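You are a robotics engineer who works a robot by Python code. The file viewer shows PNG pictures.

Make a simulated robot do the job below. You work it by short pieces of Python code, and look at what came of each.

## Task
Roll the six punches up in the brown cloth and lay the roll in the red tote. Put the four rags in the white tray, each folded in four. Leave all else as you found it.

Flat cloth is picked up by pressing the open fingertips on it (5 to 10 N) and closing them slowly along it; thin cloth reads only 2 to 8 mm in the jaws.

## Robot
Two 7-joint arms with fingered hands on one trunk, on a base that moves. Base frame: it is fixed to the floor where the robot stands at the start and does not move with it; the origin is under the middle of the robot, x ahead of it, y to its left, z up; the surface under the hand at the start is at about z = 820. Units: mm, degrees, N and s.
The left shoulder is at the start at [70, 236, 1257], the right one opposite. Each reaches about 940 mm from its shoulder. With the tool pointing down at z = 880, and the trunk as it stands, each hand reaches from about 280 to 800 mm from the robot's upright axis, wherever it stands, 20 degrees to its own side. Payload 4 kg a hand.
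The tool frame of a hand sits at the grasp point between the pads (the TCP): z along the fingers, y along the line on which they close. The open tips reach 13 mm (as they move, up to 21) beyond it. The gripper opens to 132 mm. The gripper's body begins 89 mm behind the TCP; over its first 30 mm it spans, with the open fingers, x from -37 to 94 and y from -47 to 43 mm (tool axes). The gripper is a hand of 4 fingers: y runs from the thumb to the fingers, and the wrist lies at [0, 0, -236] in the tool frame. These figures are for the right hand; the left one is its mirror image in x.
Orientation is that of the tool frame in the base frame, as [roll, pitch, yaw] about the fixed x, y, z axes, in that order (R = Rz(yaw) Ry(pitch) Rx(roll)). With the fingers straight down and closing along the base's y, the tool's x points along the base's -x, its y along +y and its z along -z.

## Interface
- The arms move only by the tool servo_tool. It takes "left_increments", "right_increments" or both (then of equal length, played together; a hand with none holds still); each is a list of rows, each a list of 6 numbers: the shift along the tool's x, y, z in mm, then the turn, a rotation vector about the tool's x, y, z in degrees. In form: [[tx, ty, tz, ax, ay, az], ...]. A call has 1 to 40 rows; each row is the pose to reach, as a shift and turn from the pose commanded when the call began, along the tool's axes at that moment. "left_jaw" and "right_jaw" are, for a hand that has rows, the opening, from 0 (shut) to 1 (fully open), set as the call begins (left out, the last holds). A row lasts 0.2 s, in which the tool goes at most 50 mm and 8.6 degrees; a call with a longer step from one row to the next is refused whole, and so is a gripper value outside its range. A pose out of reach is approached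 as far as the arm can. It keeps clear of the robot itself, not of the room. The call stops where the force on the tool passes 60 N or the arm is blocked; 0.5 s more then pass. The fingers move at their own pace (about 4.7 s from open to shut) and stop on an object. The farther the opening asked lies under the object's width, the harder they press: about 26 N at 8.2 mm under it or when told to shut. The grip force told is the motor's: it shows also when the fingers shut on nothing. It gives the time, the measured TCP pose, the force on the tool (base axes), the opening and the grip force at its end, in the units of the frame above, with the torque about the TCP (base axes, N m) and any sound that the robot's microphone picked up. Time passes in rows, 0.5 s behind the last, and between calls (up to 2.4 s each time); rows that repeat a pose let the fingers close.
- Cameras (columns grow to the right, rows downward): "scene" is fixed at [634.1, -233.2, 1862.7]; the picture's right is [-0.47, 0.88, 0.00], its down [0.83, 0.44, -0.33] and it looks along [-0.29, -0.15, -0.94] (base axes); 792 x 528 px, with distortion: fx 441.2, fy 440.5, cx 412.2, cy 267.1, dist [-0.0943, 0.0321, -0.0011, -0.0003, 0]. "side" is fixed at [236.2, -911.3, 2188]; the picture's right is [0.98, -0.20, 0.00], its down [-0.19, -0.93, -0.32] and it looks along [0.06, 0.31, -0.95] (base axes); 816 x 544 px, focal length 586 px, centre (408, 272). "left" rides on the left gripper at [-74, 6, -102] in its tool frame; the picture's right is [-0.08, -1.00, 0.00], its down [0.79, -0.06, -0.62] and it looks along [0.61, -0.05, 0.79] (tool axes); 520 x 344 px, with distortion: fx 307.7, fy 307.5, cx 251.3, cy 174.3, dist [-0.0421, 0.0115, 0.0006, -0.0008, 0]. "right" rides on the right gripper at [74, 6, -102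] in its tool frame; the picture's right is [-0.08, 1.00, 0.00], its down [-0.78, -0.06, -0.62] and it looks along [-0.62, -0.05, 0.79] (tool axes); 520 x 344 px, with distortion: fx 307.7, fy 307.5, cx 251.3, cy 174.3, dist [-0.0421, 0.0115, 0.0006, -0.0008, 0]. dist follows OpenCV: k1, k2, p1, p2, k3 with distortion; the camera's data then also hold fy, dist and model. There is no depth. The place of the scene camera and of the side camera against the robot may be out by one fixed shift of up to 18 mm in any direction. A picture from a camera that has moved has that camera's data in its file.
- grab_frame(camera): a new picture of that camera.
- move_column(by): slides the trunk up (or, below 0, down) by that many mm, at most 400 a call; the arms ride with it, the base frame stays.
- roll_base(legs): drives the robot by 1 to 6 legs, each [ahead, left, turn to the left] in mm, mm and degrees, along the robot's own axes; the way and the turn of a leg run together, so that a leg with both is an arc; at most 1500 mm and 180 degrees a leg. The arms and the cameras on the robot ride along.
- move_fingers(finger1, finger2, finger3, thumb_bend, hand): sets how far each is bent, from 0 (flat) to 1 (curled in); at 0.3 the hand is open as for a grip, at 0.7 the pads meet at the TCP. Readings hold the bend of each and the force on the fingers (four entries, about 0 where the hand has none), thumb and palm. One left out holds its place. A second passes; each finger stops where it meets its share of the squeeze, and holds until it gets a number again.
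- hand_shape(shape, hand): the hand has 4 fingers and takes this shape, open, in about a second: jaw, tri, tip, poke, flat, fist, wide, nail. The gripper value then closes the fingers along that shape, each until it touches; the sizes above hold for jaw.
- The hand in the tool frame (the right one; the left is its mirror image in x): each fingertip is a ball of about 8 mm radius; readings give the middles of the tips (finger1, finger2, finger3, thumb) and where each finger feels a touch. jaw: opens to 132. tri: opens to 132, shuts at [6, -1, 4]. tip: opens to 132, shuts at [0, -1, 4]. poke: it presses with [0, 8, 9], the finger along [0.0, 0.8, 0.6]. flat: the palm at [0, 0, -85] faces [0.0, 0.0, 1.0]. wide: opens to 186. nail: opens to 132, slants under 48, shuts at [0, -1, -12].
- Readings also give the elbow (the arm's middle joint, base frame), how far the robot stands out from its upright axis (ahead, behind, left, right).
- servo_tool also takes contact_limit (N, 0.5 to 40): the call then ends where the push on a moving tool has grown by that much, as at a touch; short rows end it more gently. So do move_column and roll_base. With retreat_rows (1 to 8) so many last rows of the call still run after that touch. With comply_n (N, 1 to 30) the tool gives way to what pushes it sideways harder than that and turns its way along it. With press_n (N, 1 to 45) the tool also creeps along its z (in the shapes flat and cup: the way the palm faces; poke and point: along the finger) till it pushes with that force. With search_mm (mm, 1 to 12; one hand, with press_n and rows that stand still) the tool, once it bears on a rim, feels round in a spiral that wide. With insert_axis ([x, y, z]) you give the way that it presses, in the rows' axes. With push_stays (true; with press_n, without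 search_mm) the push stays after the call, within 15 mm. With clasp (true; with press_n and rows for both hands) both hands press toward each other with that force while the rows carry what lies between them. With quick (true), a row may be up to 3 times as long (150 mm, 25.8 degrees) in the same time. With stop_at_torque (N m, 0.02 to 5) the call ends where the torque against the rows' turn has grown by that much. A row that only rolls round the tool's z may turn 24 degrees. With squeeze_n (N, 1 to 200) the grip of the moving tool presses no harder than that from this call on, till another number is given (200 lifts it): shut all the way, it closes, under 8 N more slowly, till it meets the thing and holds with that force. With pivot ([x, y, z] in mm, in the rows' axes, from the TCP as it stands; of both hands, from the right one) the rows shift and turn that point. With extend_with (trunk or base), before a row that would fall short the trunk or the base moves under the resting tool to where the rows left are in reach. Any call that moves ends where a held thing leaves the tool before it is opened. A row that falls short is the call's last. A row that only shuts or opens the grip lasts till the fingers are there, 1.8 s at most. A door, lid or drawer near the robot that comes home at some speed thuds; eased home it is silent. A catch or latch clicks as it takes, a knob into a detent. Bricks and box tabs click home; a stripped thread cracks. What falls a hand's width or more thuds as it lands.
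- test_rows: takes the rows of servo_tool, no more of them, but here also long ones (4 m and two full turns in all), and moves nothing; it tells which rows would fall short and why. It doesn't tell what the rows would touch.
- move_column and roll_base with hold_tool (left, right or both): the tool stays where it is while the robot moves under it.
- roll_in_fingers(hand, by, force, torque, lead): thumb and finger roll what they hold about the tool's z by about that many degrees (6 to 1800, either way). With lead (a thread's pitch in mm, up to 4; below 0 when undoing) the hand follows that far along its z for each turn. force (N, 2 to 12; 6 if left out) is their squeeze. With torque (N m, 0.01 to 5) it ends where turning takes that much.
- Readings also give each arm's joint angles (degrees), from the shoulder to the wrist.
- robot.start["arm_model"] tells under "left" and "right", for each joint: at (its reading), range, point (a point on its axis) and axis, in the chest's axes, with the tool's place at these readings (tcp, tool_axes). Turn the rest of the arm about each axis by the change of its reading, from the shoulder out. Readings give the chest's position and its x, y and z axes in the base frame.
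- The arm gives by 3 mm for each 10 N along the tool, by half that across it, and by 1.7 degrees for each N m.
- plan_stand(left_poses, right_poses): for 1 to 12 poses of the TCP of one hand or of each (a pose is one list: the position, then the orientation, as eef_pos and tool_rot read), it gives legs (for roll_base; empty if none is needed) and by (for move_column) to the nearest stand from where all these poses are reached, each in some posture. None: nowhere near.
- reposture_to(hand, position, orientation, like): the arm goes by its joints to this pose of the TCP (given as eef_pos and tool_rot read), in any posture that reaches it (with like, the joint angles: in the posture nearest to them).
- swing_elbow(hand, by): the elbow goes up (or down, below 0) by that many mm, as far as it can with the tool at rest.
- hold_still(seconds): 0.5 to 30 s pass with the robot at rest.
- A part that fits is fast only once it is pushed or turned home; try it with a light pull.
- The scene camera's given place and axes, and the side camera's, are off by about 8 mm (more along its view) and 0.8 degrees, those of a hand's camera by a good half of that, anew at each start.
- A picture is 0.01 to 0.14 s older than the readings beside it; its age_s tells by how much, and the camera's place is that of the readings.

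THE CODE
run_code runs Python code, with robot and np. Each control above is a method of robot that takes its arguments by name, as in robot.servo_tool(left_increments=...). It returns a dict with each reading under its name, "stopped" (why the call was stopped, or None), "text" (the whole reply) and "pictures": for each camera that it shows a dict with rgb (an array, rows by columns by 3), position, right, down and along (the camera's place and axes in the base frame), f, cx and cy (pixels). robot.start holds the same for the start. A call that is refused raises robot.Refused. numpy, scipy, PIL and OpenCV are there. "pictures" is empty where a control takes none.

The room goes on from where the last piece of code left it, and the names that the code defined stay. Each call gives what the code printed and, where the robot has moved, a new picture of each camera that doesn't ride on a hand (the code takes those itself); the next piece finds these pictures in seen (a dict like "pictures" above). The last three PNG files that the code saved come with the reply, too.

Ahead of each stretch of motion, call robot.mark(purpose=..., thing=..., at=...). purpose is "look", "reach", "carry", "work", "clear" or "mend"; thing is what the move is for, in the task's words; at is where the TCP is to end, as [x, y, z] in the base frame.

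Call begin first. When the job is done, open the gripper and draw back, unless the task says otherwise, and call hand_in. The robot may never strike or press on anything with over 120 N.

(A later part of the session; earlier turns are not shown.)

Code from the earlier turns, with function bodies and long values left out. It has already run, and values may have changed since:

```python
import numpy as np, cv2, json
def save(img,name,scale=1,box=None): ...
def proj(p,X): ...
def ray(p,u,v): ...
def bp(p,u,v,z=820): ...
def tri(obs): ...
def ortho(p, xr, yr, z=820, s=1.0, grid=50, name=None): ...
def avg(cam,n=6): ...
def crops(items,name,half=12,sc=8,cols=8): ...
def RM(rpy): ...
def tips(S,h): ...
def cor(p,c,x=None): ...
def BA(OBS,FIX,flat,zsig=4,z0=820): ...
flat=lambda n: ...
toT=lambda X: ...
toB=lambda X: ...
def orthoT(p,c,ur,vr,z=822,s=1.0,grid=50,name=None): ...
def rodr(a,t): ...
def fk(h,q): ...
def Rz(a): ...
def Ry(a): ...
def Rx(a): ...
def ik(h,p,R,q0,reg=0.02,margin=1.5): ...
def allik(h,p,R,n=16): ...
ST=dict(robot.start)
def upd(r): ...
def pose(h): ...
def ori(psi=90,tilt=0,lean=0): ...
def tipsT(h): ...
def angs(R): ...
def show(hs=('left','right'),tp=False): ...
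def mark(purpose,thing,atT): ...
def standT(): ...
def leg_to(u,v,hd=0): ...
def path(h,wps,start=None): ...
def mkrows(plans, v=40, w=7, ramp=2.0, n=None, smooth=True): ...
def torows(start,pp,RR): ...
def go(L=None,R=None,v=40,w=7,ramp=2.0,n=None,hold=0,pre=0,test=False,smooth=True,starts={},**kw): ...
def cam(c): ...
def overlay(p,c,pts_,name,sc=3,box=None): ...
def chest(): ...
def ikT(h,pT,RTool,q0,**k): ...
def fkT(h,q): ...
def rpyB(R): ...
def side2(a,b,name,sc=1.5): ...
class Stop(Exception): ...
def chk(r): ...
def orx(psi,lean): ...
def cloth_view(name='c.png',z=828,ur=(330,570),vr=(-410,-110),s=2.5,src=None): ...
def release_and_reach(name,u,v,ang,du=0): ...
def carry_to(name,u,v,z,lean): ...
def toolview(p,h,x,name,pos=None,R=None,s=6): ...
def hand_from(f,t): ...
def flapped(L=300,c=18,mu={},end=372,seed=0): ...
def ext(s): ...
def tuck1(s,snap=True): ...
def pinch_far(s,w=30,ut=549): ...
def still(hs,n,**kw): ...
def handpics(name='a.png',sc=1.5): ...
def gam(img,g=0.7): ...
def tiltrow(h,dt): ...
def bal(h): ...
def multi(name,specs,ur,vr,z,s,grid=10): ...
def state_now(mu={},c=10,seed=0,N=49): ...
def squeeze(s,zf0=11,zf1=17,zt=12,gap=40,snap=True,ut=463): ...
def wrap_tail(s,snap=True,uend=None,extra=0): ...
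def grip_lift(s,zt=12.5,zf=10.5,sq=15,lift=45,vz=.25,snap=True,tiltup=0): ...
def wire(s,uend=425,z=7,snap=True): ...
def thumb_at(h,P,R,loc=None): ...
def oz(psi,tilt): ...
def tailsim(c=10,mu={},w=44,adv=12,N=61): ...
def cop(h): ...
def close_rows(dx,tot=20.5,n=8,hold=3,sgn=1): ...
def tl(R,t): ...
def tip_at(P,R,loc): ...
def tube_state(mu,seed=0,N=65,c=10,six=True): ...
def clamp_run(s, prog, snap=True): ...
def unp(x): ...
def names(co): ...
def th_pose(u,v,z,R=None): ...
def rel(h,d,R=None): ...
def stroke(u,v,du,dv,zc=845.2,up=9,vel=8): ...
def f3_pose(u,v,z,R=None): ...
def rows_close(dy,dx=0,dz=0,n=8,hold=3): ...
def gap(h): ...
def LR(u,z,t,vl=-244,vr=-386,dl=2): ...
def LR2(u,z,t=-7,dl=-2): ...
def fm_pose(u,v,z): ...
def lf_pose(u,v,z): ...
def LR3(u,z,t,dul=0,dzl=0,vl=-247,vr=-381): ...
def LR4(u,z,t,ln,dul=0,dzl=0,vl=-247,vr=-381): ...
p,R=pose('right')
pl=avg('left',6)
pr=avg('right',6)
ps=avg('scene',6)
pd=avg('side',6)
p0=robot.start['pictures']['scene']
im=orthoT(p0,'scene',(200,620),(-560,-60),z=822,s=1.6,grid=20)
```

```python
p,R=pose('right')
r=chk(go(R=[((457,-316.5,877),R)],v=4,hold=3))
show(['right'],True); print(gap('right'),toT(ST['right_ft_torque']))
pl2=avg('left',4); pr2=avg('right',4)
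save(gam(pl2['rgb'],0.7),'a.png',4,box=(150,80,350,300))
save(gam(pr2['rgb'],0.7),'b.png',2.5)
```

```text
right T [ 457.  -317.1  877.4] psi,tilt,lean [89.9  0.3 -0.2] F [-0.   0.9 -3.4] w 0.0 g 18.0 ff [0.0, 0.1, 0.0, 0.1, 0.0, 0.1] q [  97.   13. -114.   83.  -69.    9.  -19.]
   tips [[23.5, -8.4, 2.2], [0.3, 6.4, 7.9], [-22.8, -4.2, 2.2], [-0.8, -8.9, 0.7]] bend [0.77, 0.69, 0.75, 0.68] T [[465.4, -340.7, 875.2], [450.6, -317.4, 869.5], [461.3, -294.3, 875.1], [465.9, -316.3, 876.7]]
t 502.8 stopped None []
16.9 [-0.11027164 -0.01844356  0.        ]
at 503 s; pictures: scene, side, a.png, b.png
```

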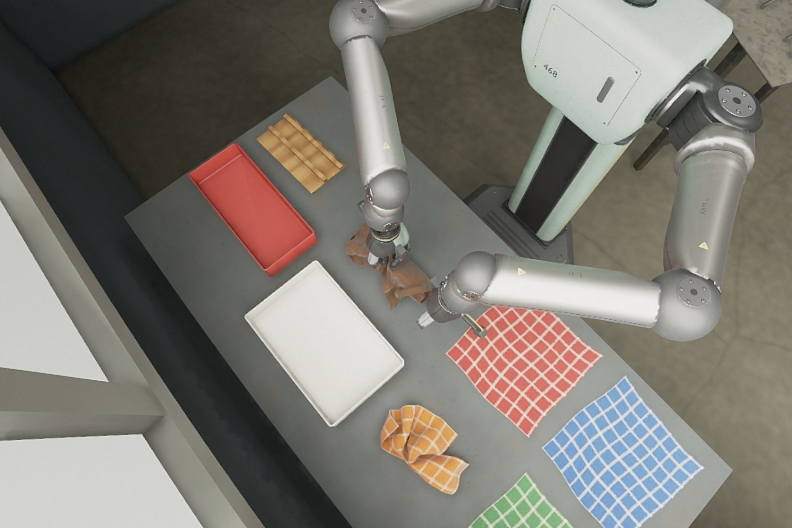

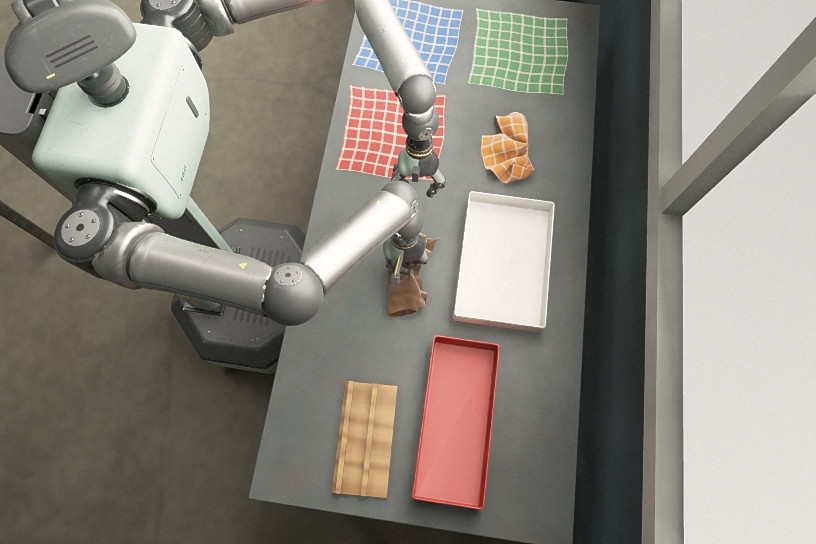

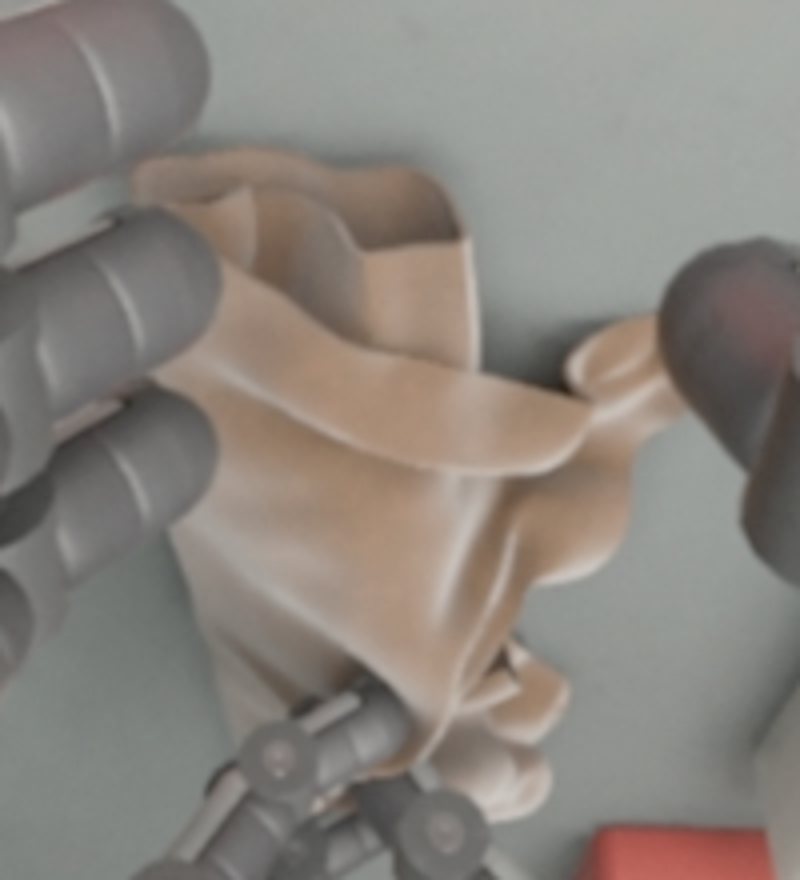

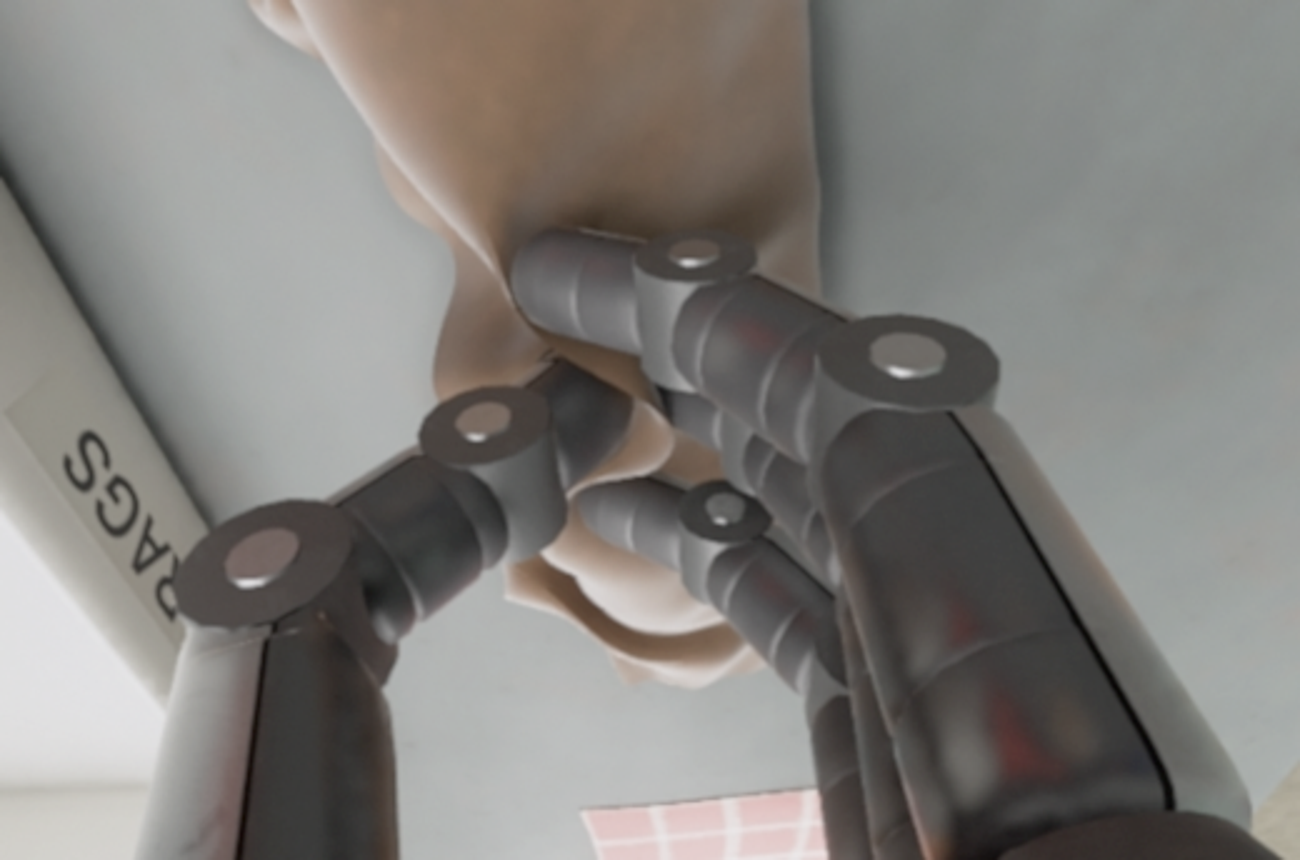

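```python
p,R=pose('right')
r=chk(go(R=[((457,-317,889),R)],v=4,hold=3))
show(['right'],True); print(gap('right'),toT(ST['right_ft_torque']))
pl2=avg('left',4); pr2=avg('right',4)
save(gam(pl2['rgb'],0.7),'a.png',4,box=(150,80,350,300))
save(gam(pr2['rgb'],0.7),'b.png',2.5)
```

```text
right T [ 457.1 -317.1  887.4] psi,tilt,lean [89.9  0.4 -0.2] F [-0.5  1.  -6.5] w 0.0 g 17.7 ff [0.1, 0.0, 0.0, 0.0, 0.0, 0.1] q [  98.   13. -113.   84.  -70.   10.  -19.]
   tips [[23.7, -8.8, 0.7], [0.2, 8.3, 9.3], [-23.2, -5.8, 0.8], [0.6, -7.1, 1.1]] bend [0.77, 0.69, 0.76, 0.68] T [[465.9, -340.8, 886.7], [448.8, -317.3, 878.2], [463.0, -293.9, 886.5], [464.2, -317.7, 886.3]]
t 504.5 stopped None []
17.5 [-0.11629307 -0.03123974  0.        ]
at 505 s; pictures: scene, side, a.png, b.png
```

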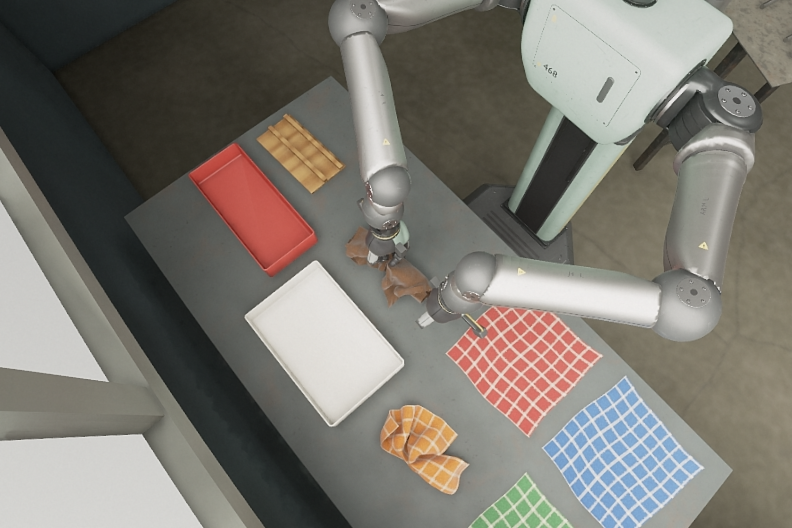

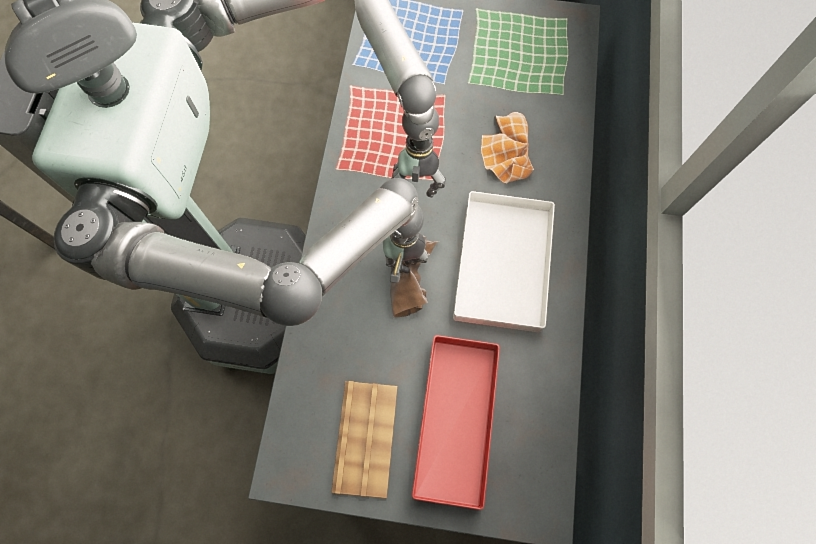

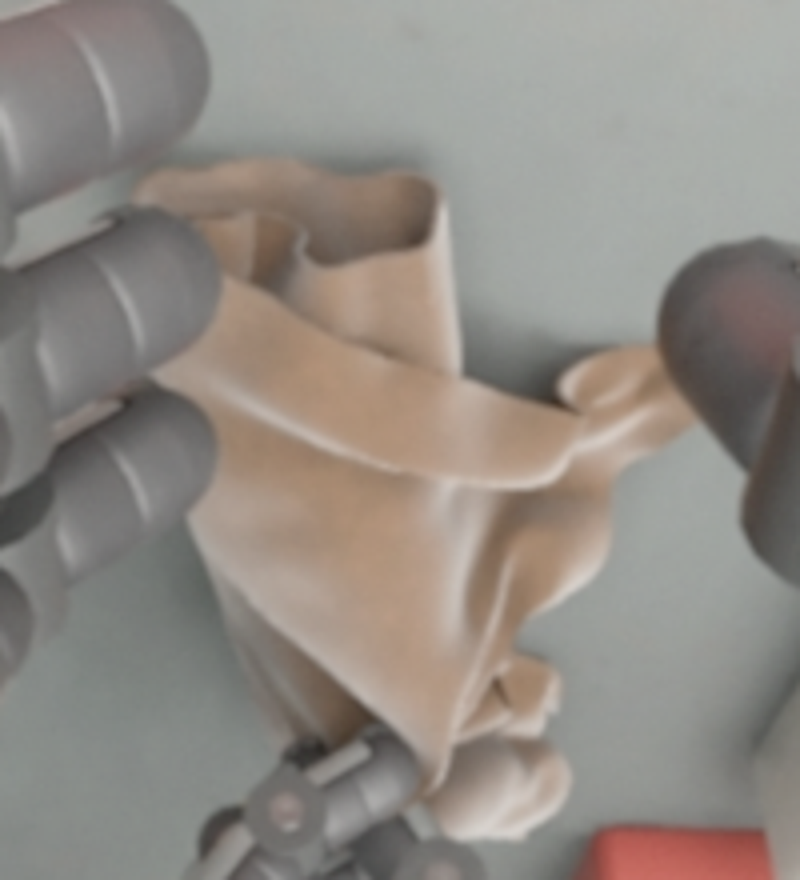

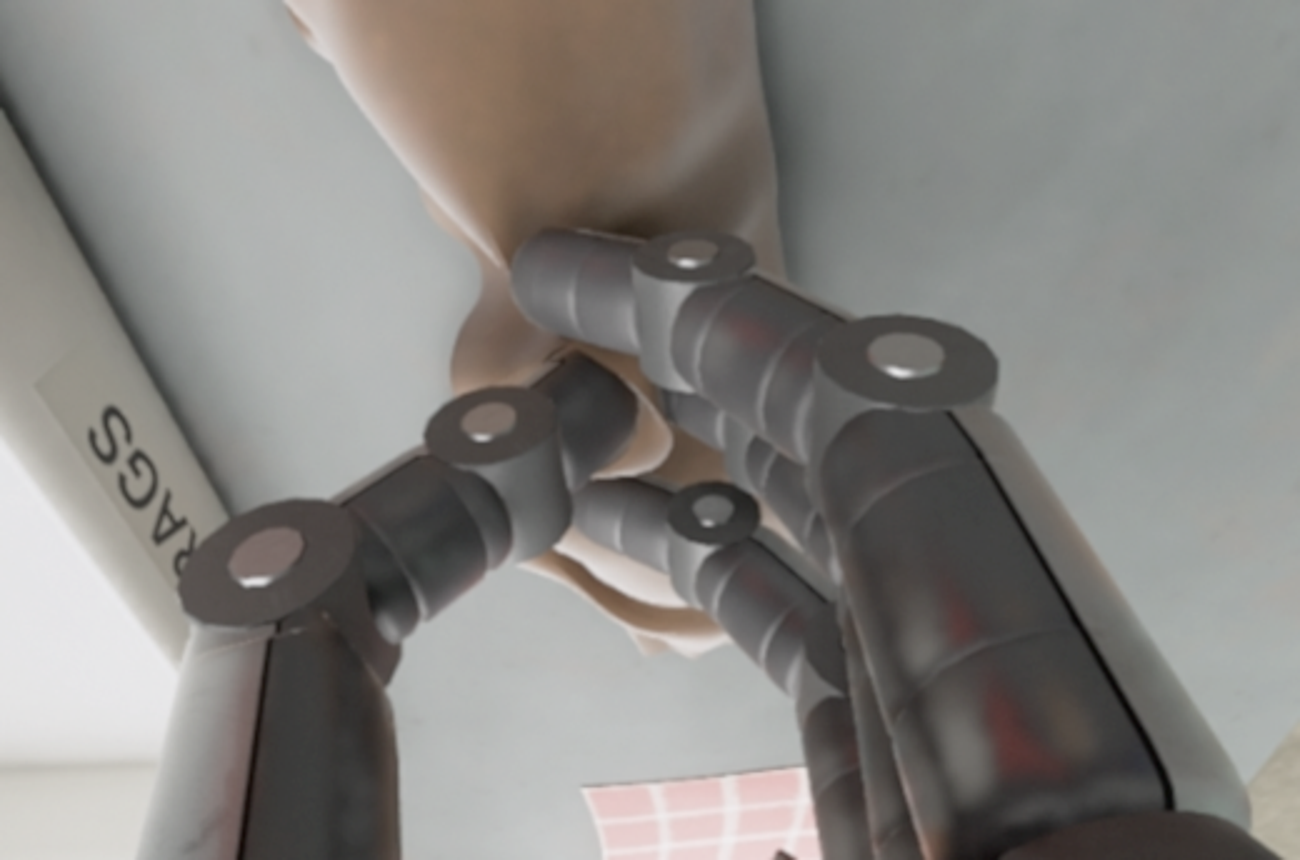

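```python
mark('work','roll of punches',(438,-317,868))
p,R=pose('right')
r=chk(go(R=[((450,-317,896),R),((430,-317,896),R)],L=[((450,-150,905),pose('left')[1]),((432,-150,905),pose('left')[1])],v=8,hold=2))
show(['right'],True); print(gap('right'),toT(ST['right_ft_torque']))
plA=avg('left',3); prA=avg('right',3); psA=avg('scene',3); pdA=avg('side',3)
if toT(ST['right_force'])[2]<-5:
    r=chk(go(R=[((430,-317,884),R),((436,-317,868),R)],v=5,hold=3))
    show(['right'],True); print(gap('right'),toT(ST['right_ft_torque']))
plB=avg('left',3); prB=avg('right',3); psB=avg('scene',3); pdB=avg('side',3)
a=np.hstack([plA['rgb'][60:320,130:370],plB['rgb'][60:320,130:370]]); save(gam(a,.7),'a.png',3.2)
a=np.hstack([prA['rgb'][0:300,100:400],prB['rgb'][0:300,100:400]]); save(gam(a,.7),'b.png',2.6)
multi('c.png',[(pdA,'side'),(pdB,'side'),(prA,'right'),(prB,'right')],(370,510),(-460,-160),834,3.0,grid=10)
```

```text
right T [ 429.9 -316.9  897.2] psi,tilt,lean [89.9  0.3 -0.2] F [-0.   0.7 -7.7] w 0.0 g 18.1 ff [0.0, 0.1, 0.0, 0.0, 0.0, 0.0] q [  99.   15. -111.   92.  -71.    8.  -14.]
   tips [[22.2, -9.3, -0.1], [0.2, 8.3, 9.3], [-23.3, -5.9, 1.3], [0.3, -6.9, -0.1]] bend [0.77, 0.68, 0.76, 0.69] T [[439.1, -339.1, 897.3], [421.5, -317.1, 887.9], [435.8, -293.6, 895.8], [436.8, -317.2, 897.3]]
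t 506.2 stopped None []
17.9 [-0.12306783 -0.01242213  0.        ]
right T [ 436.2 -317.   868. ] psi,tilt,lean [90.   0.3 -0.2] F [-0.3  0.8  0.6] w 0.0 g 18.0 ff [0.0, 0.0, 0.0, 0.0, 0.0, 0.0] q [  96.   14. -113.   88.  -69.    6.  -17.]
   tips [[22.2, -9.3, -0.1], [0.2, 8.3, 9.3], [-23.3, -5.9, 1.3], [0.3, -6.9, -0.1]] bend [0.77, 0.68, 0.76, 0.69] T [[445.5, -339.2, 868.1], [427.8, -317.2, 858.7], [442.1, -293.7, 866.6], [443.1, -317.3, 868.1]]
t 509.3 stopped None []
17.9 [-0.12570188 -0.03462712  0.01      ]
at 509 s; pictures: scene, side, a.png, b.png, c.png
```

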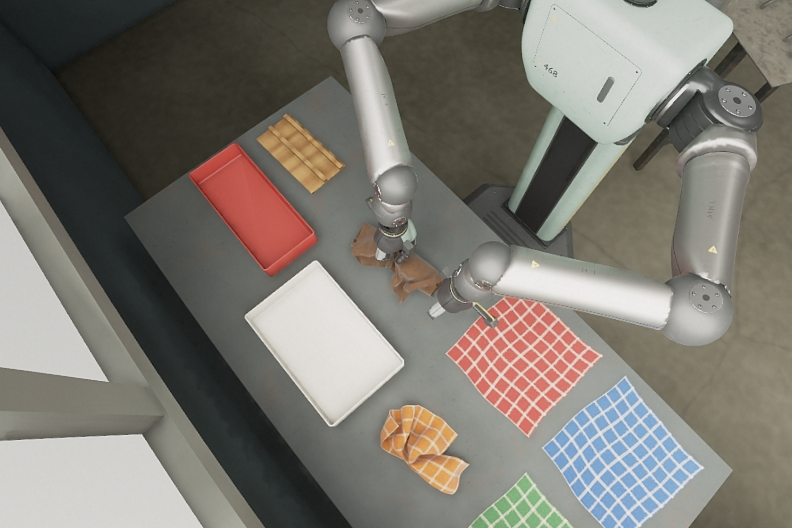

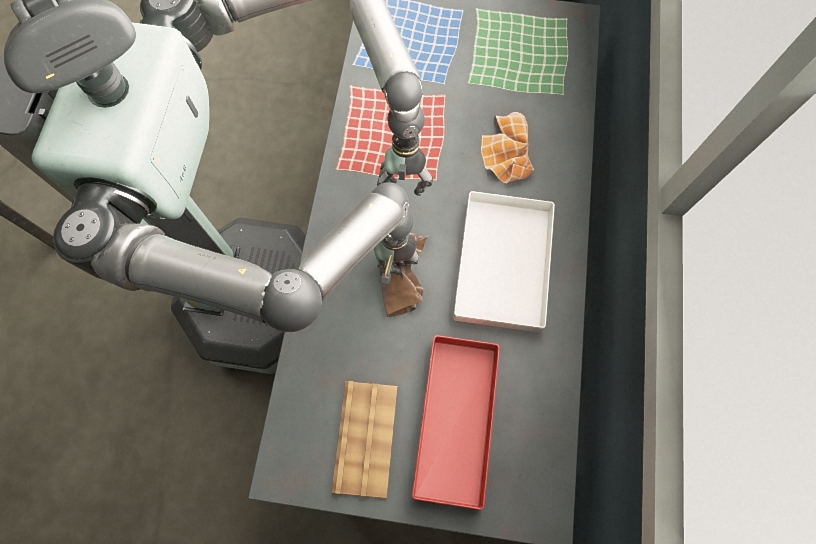

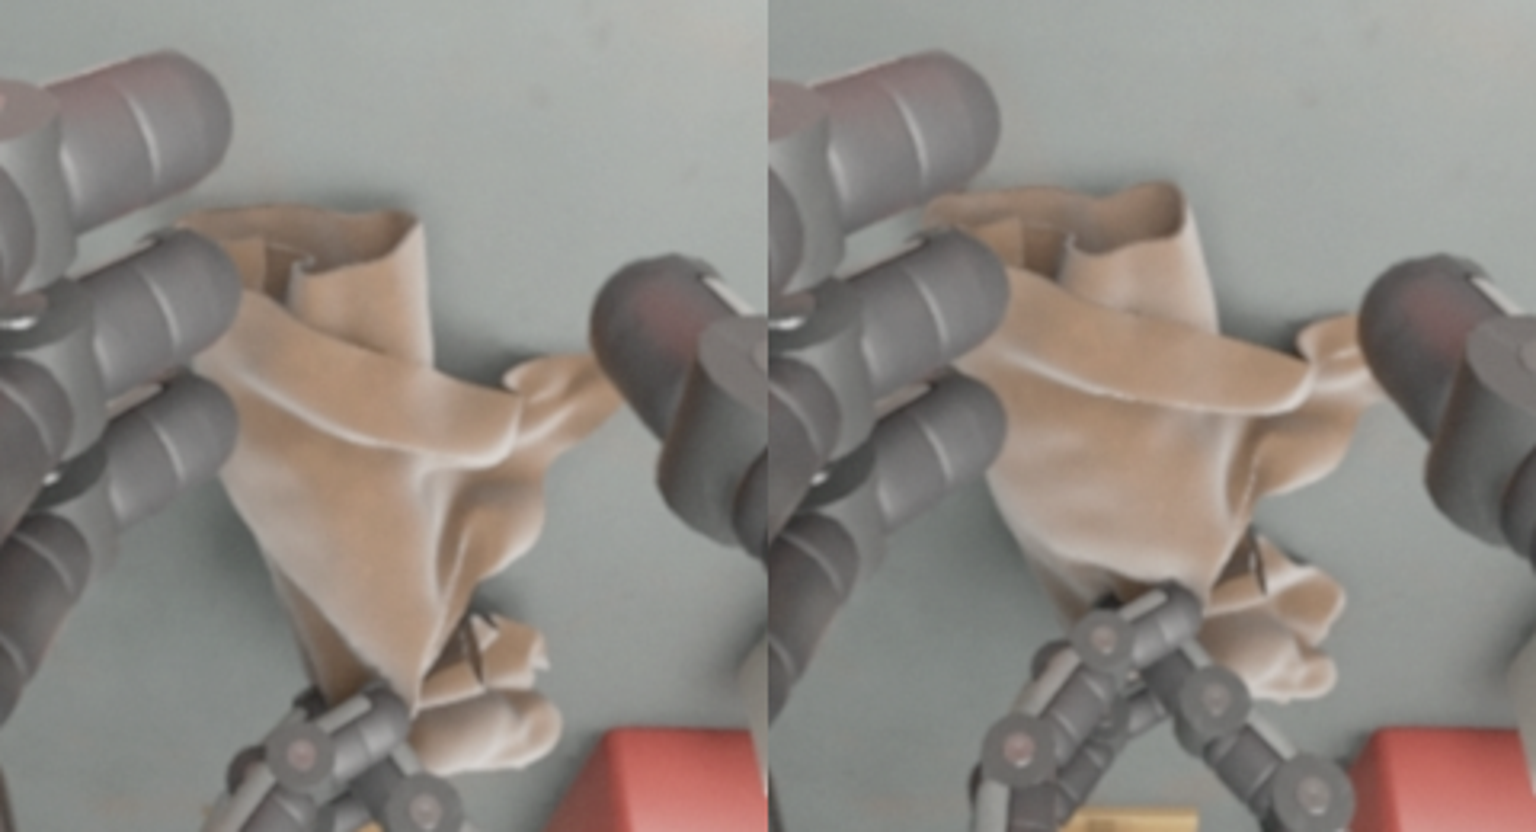

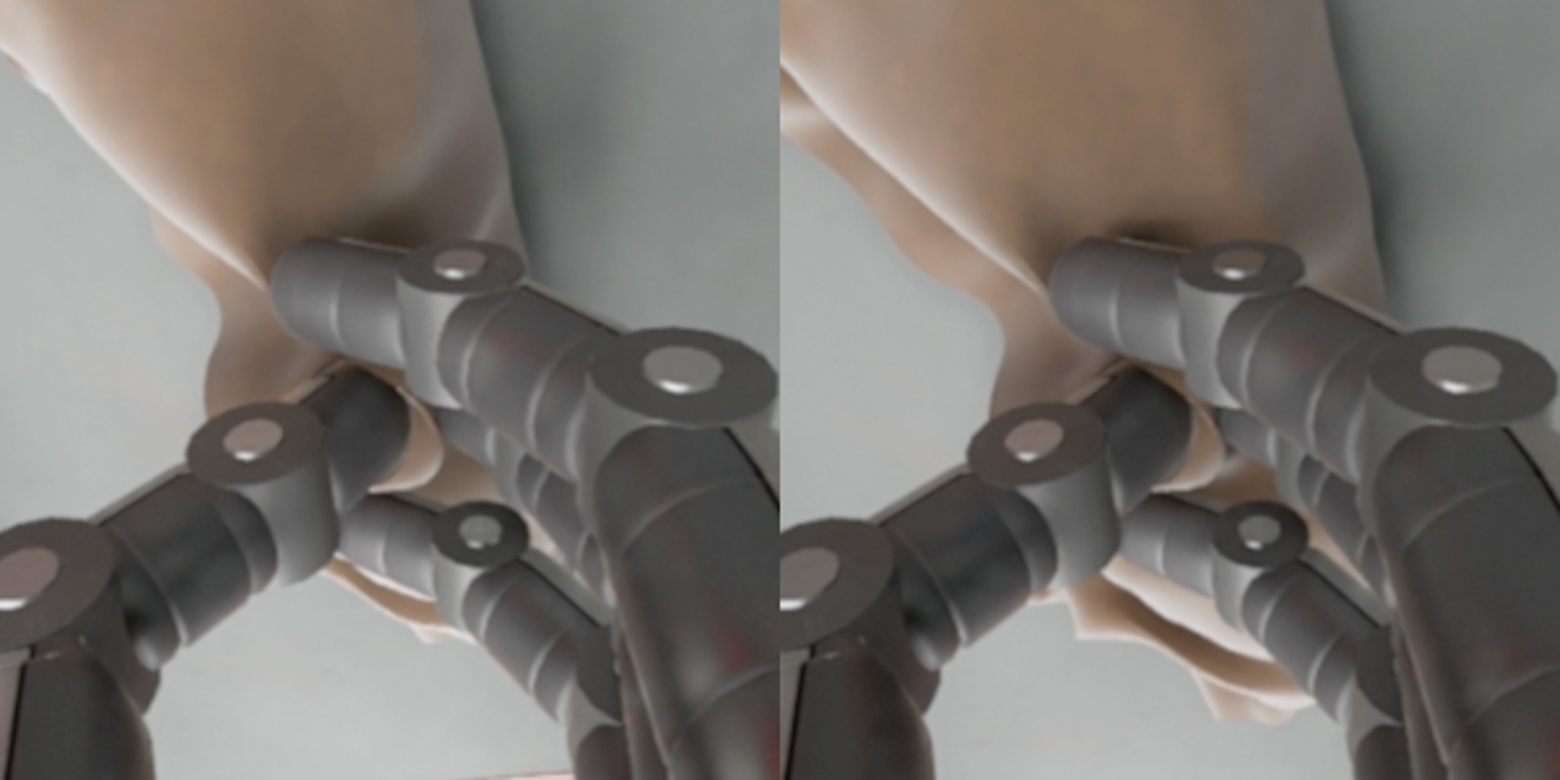

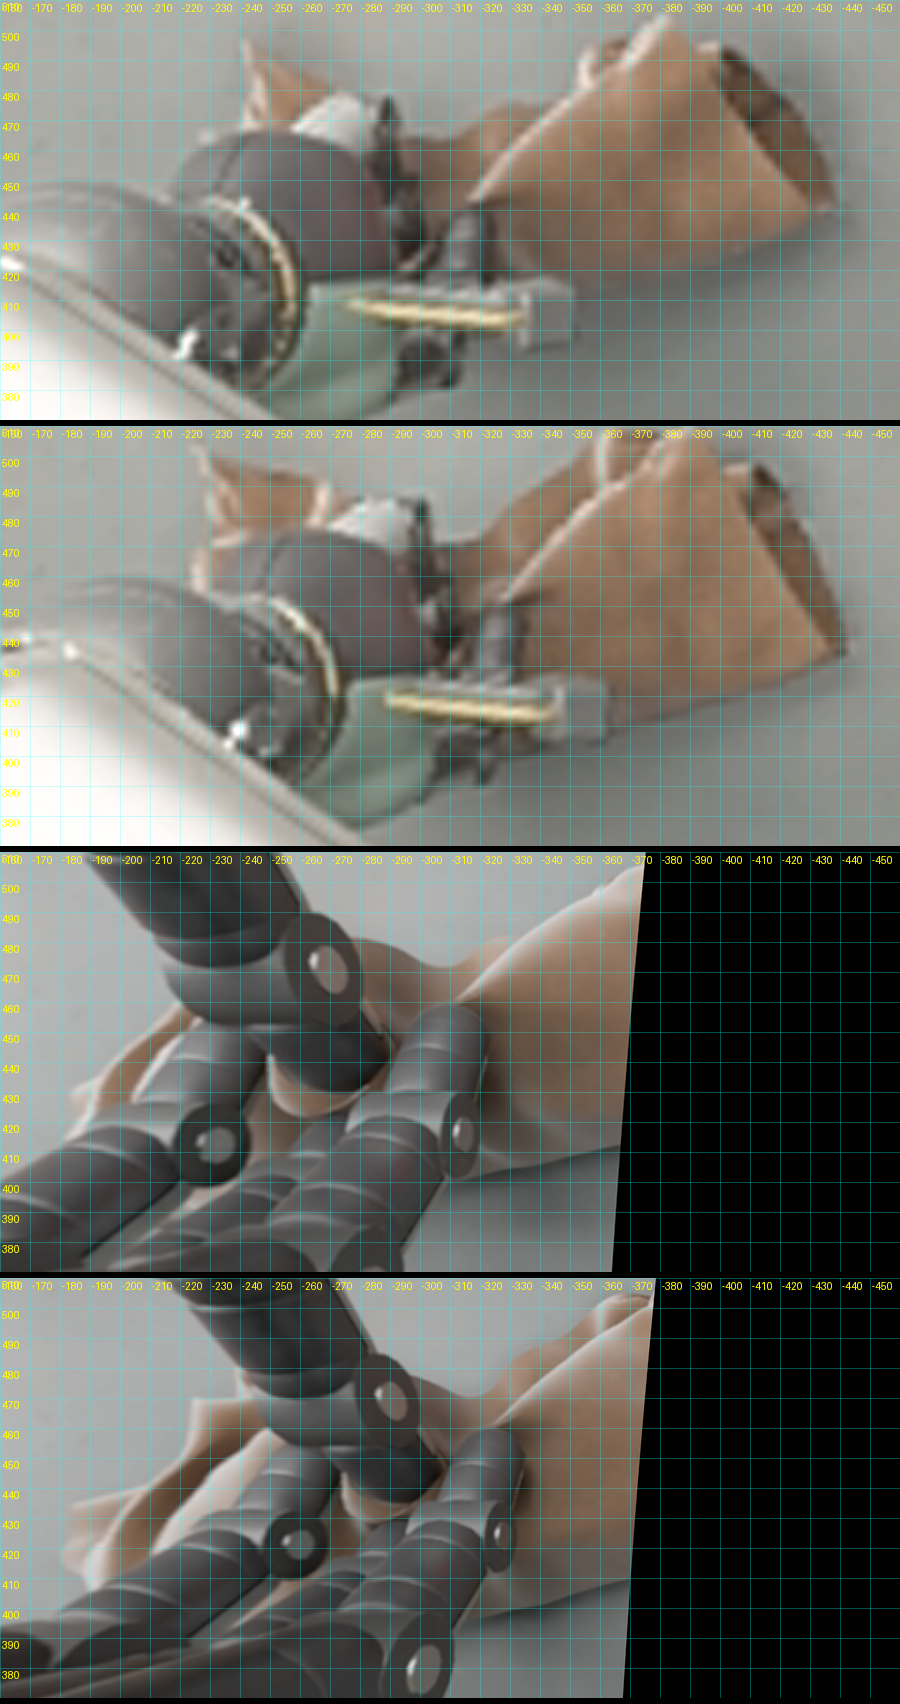

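```python
mark('clear','brown cloth',(462,-312,885))
p,R=pose('right')
r=chk(go(R=[((446,-315,862),oz(96,0))],v=5))
r=chk(go(R=[((458,-312,860),oz(100,0)),((466,-310,860),oz(103,0))],n=7,right_jaw=0.36))
r=chk(go(R=[((468,-310,890),oz(103,0))],v=10))
show(['right'],True)
plB=avg('left',3); prB=avg('right',3); psB=avg('scene',3); pdB=avg('side',3)
save(gam(plB['rgb'],.7),'a.png',4,box=(130,60,400,320))
save(gam(prB['rgb'],.7),'b.png',2.6)
multi('c.png',[(psB,'scene'),(pdB,'side'),(prB,'right')],(370,540),(-460,-160),834,3.0,grid=10)
```

```text
right T [ 468.3 -310.7  887.8] psi,tilt,lean [103.   -0.4  -0.2] F [-0.1  0.7  0.4] w 47.9 g 0.1 ff [0.1, 0.0, 0.1, 0.0, 0.1, 0.1] q [  99.   11. -114.   81.  -69.   11.  -33.]
   tips [[22.7, 32.5, 5.2], [0.2, 31.4, 5.2], [-23.3, 31.9, 5.3], [0.6, -33.3, 4.1]] bend [0.55, 0.56, 0.56, 0.56] T [[441.8, -340.2, 882.5], [437.8, -318.0, 882.4], [432.1, -295.2, 882.2], [500.9, -303.8, 883.9]]
t 514.2 stopped None []
at 514 s; pictures: scene, side, a.png, b.png, c.png
```

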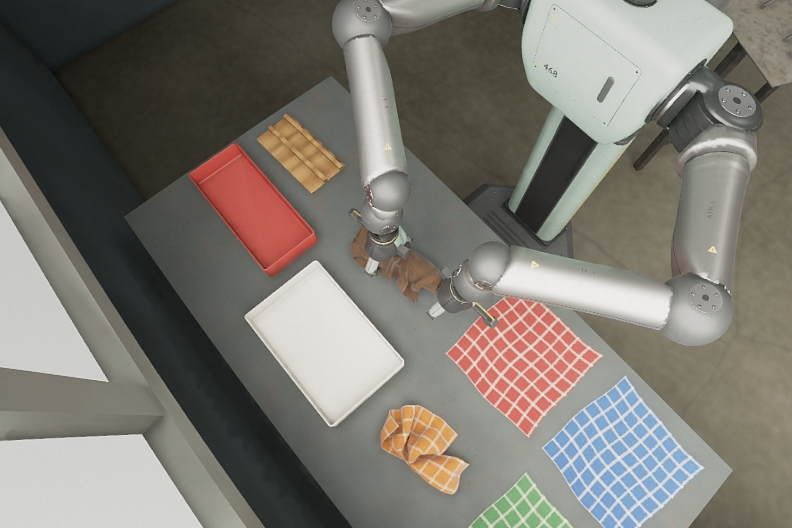

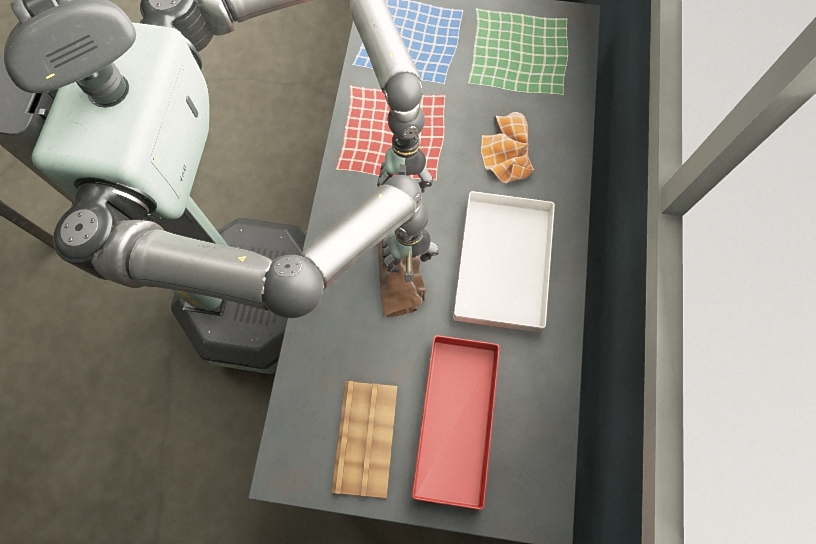

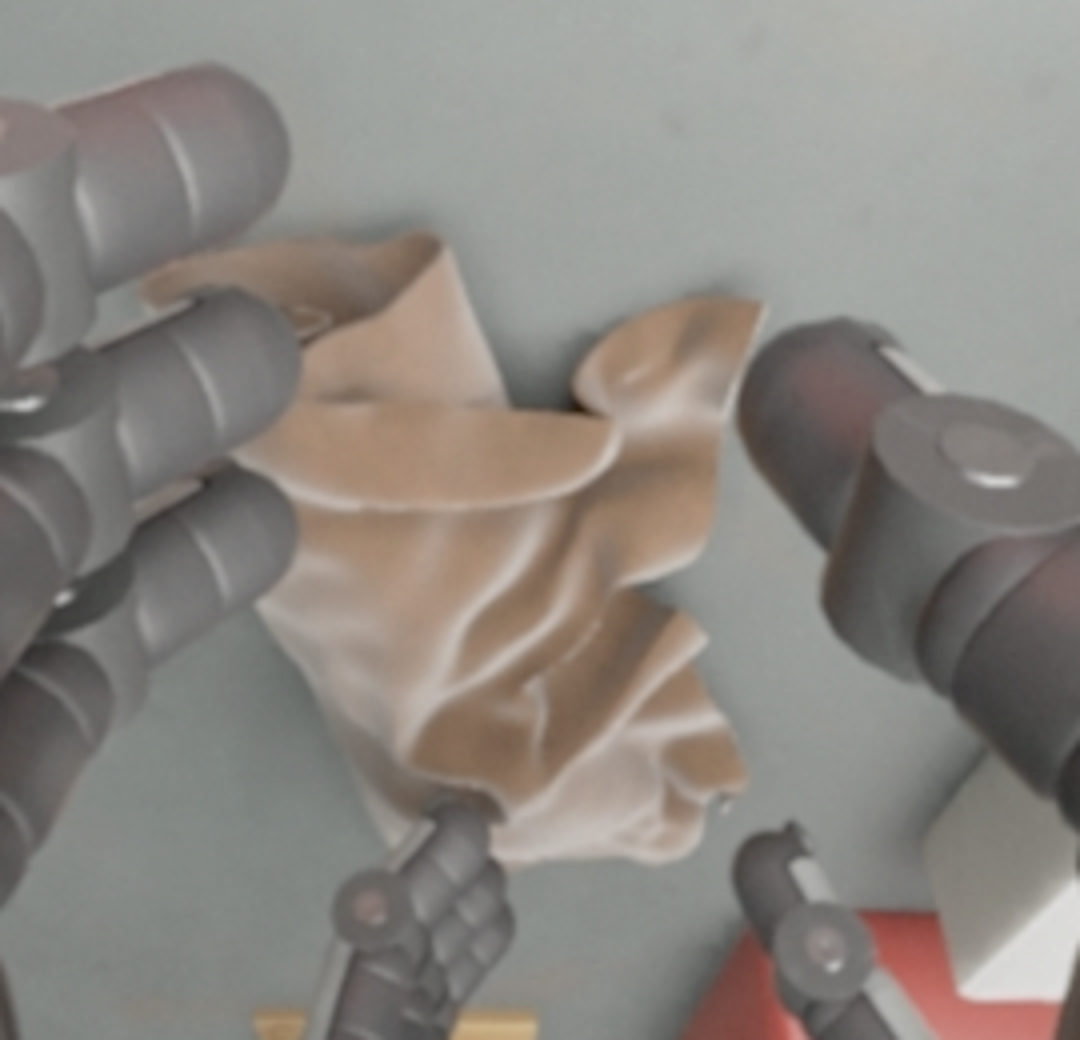

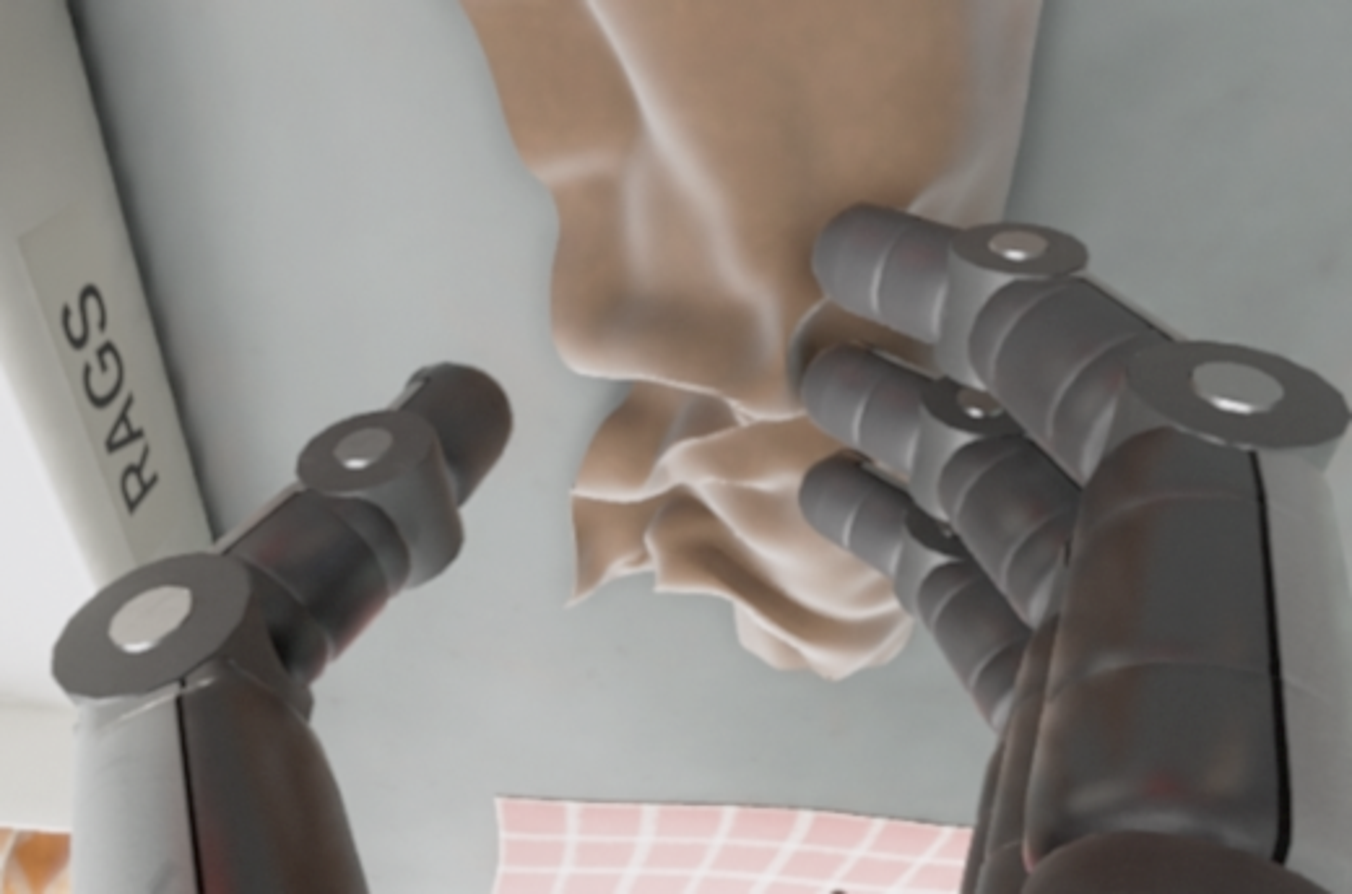

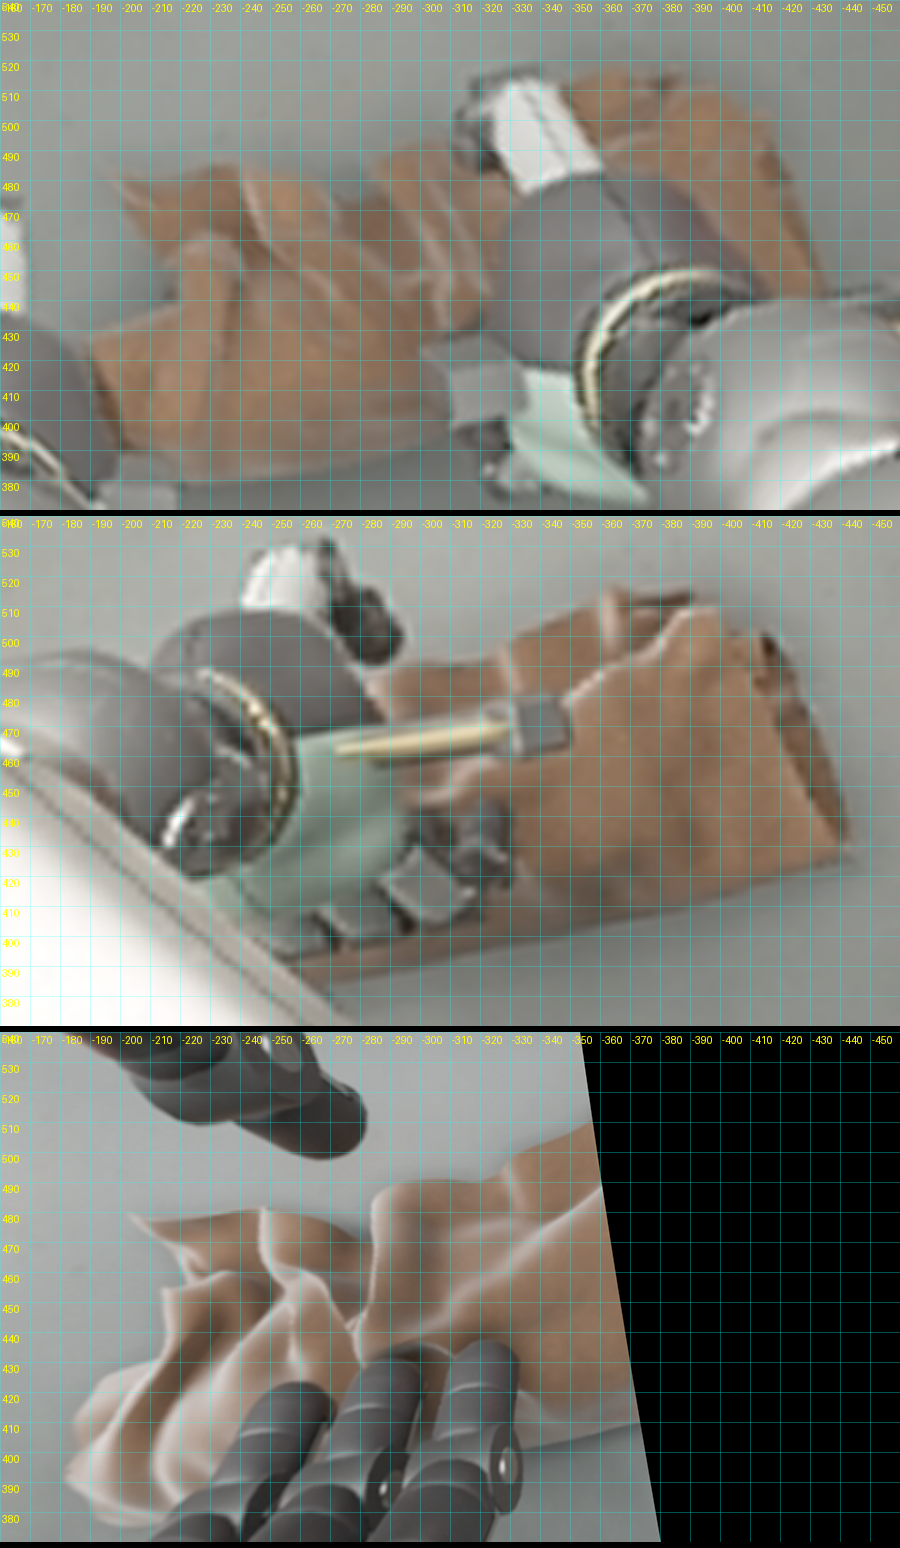

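```python
Rg=oz(103,6)
P=tip_at((485,-309,836),Rg,(0,-55,4)); print(P)
mark('reach','brown cloth',P-np.array([0,0,6]))
r=chk(go(R=[(P+np.array([8,2,32]),Rg),(P,Rg)],v=10,right_jaw=0.70))
r=chk(still(['right'],4,press_n=5))
show(['right'],True); print(cop('right'))
handpics('hp.png',1.5)
```

```text
[ 432.11061762 -321.21047604  845.72715306]
right T [ 431.4 -321.2  838.9] psi,tilt,lean [103.1   5.8  -1.5] F [-0.   0.7  1.2] w 91.1 g 0.1 ff [0.0, 0.0, 0.0, 0.1, 0.0, 0.0] q [  94.   10. -118.   80.  -67.   13.  -33.]
   tips [[23.7, 54.4, 5.3], [-0.2, 54.0, 5.2], [-23.5, 53.4, 5.6], [0.0, -55.3, 4.2]] bend [0.42, 0.42, 0.42, 0.43] T [[383.5, -356.5, 839.4], [378.5, -333.2, 839.4], [373.8, -310.3, 838.9], [484.6, -308.9, 828.9]]
t 517.6 stopped None []
[ 95.6 -43.8]
at 518 s; pictures: scene, side, hp.png
```

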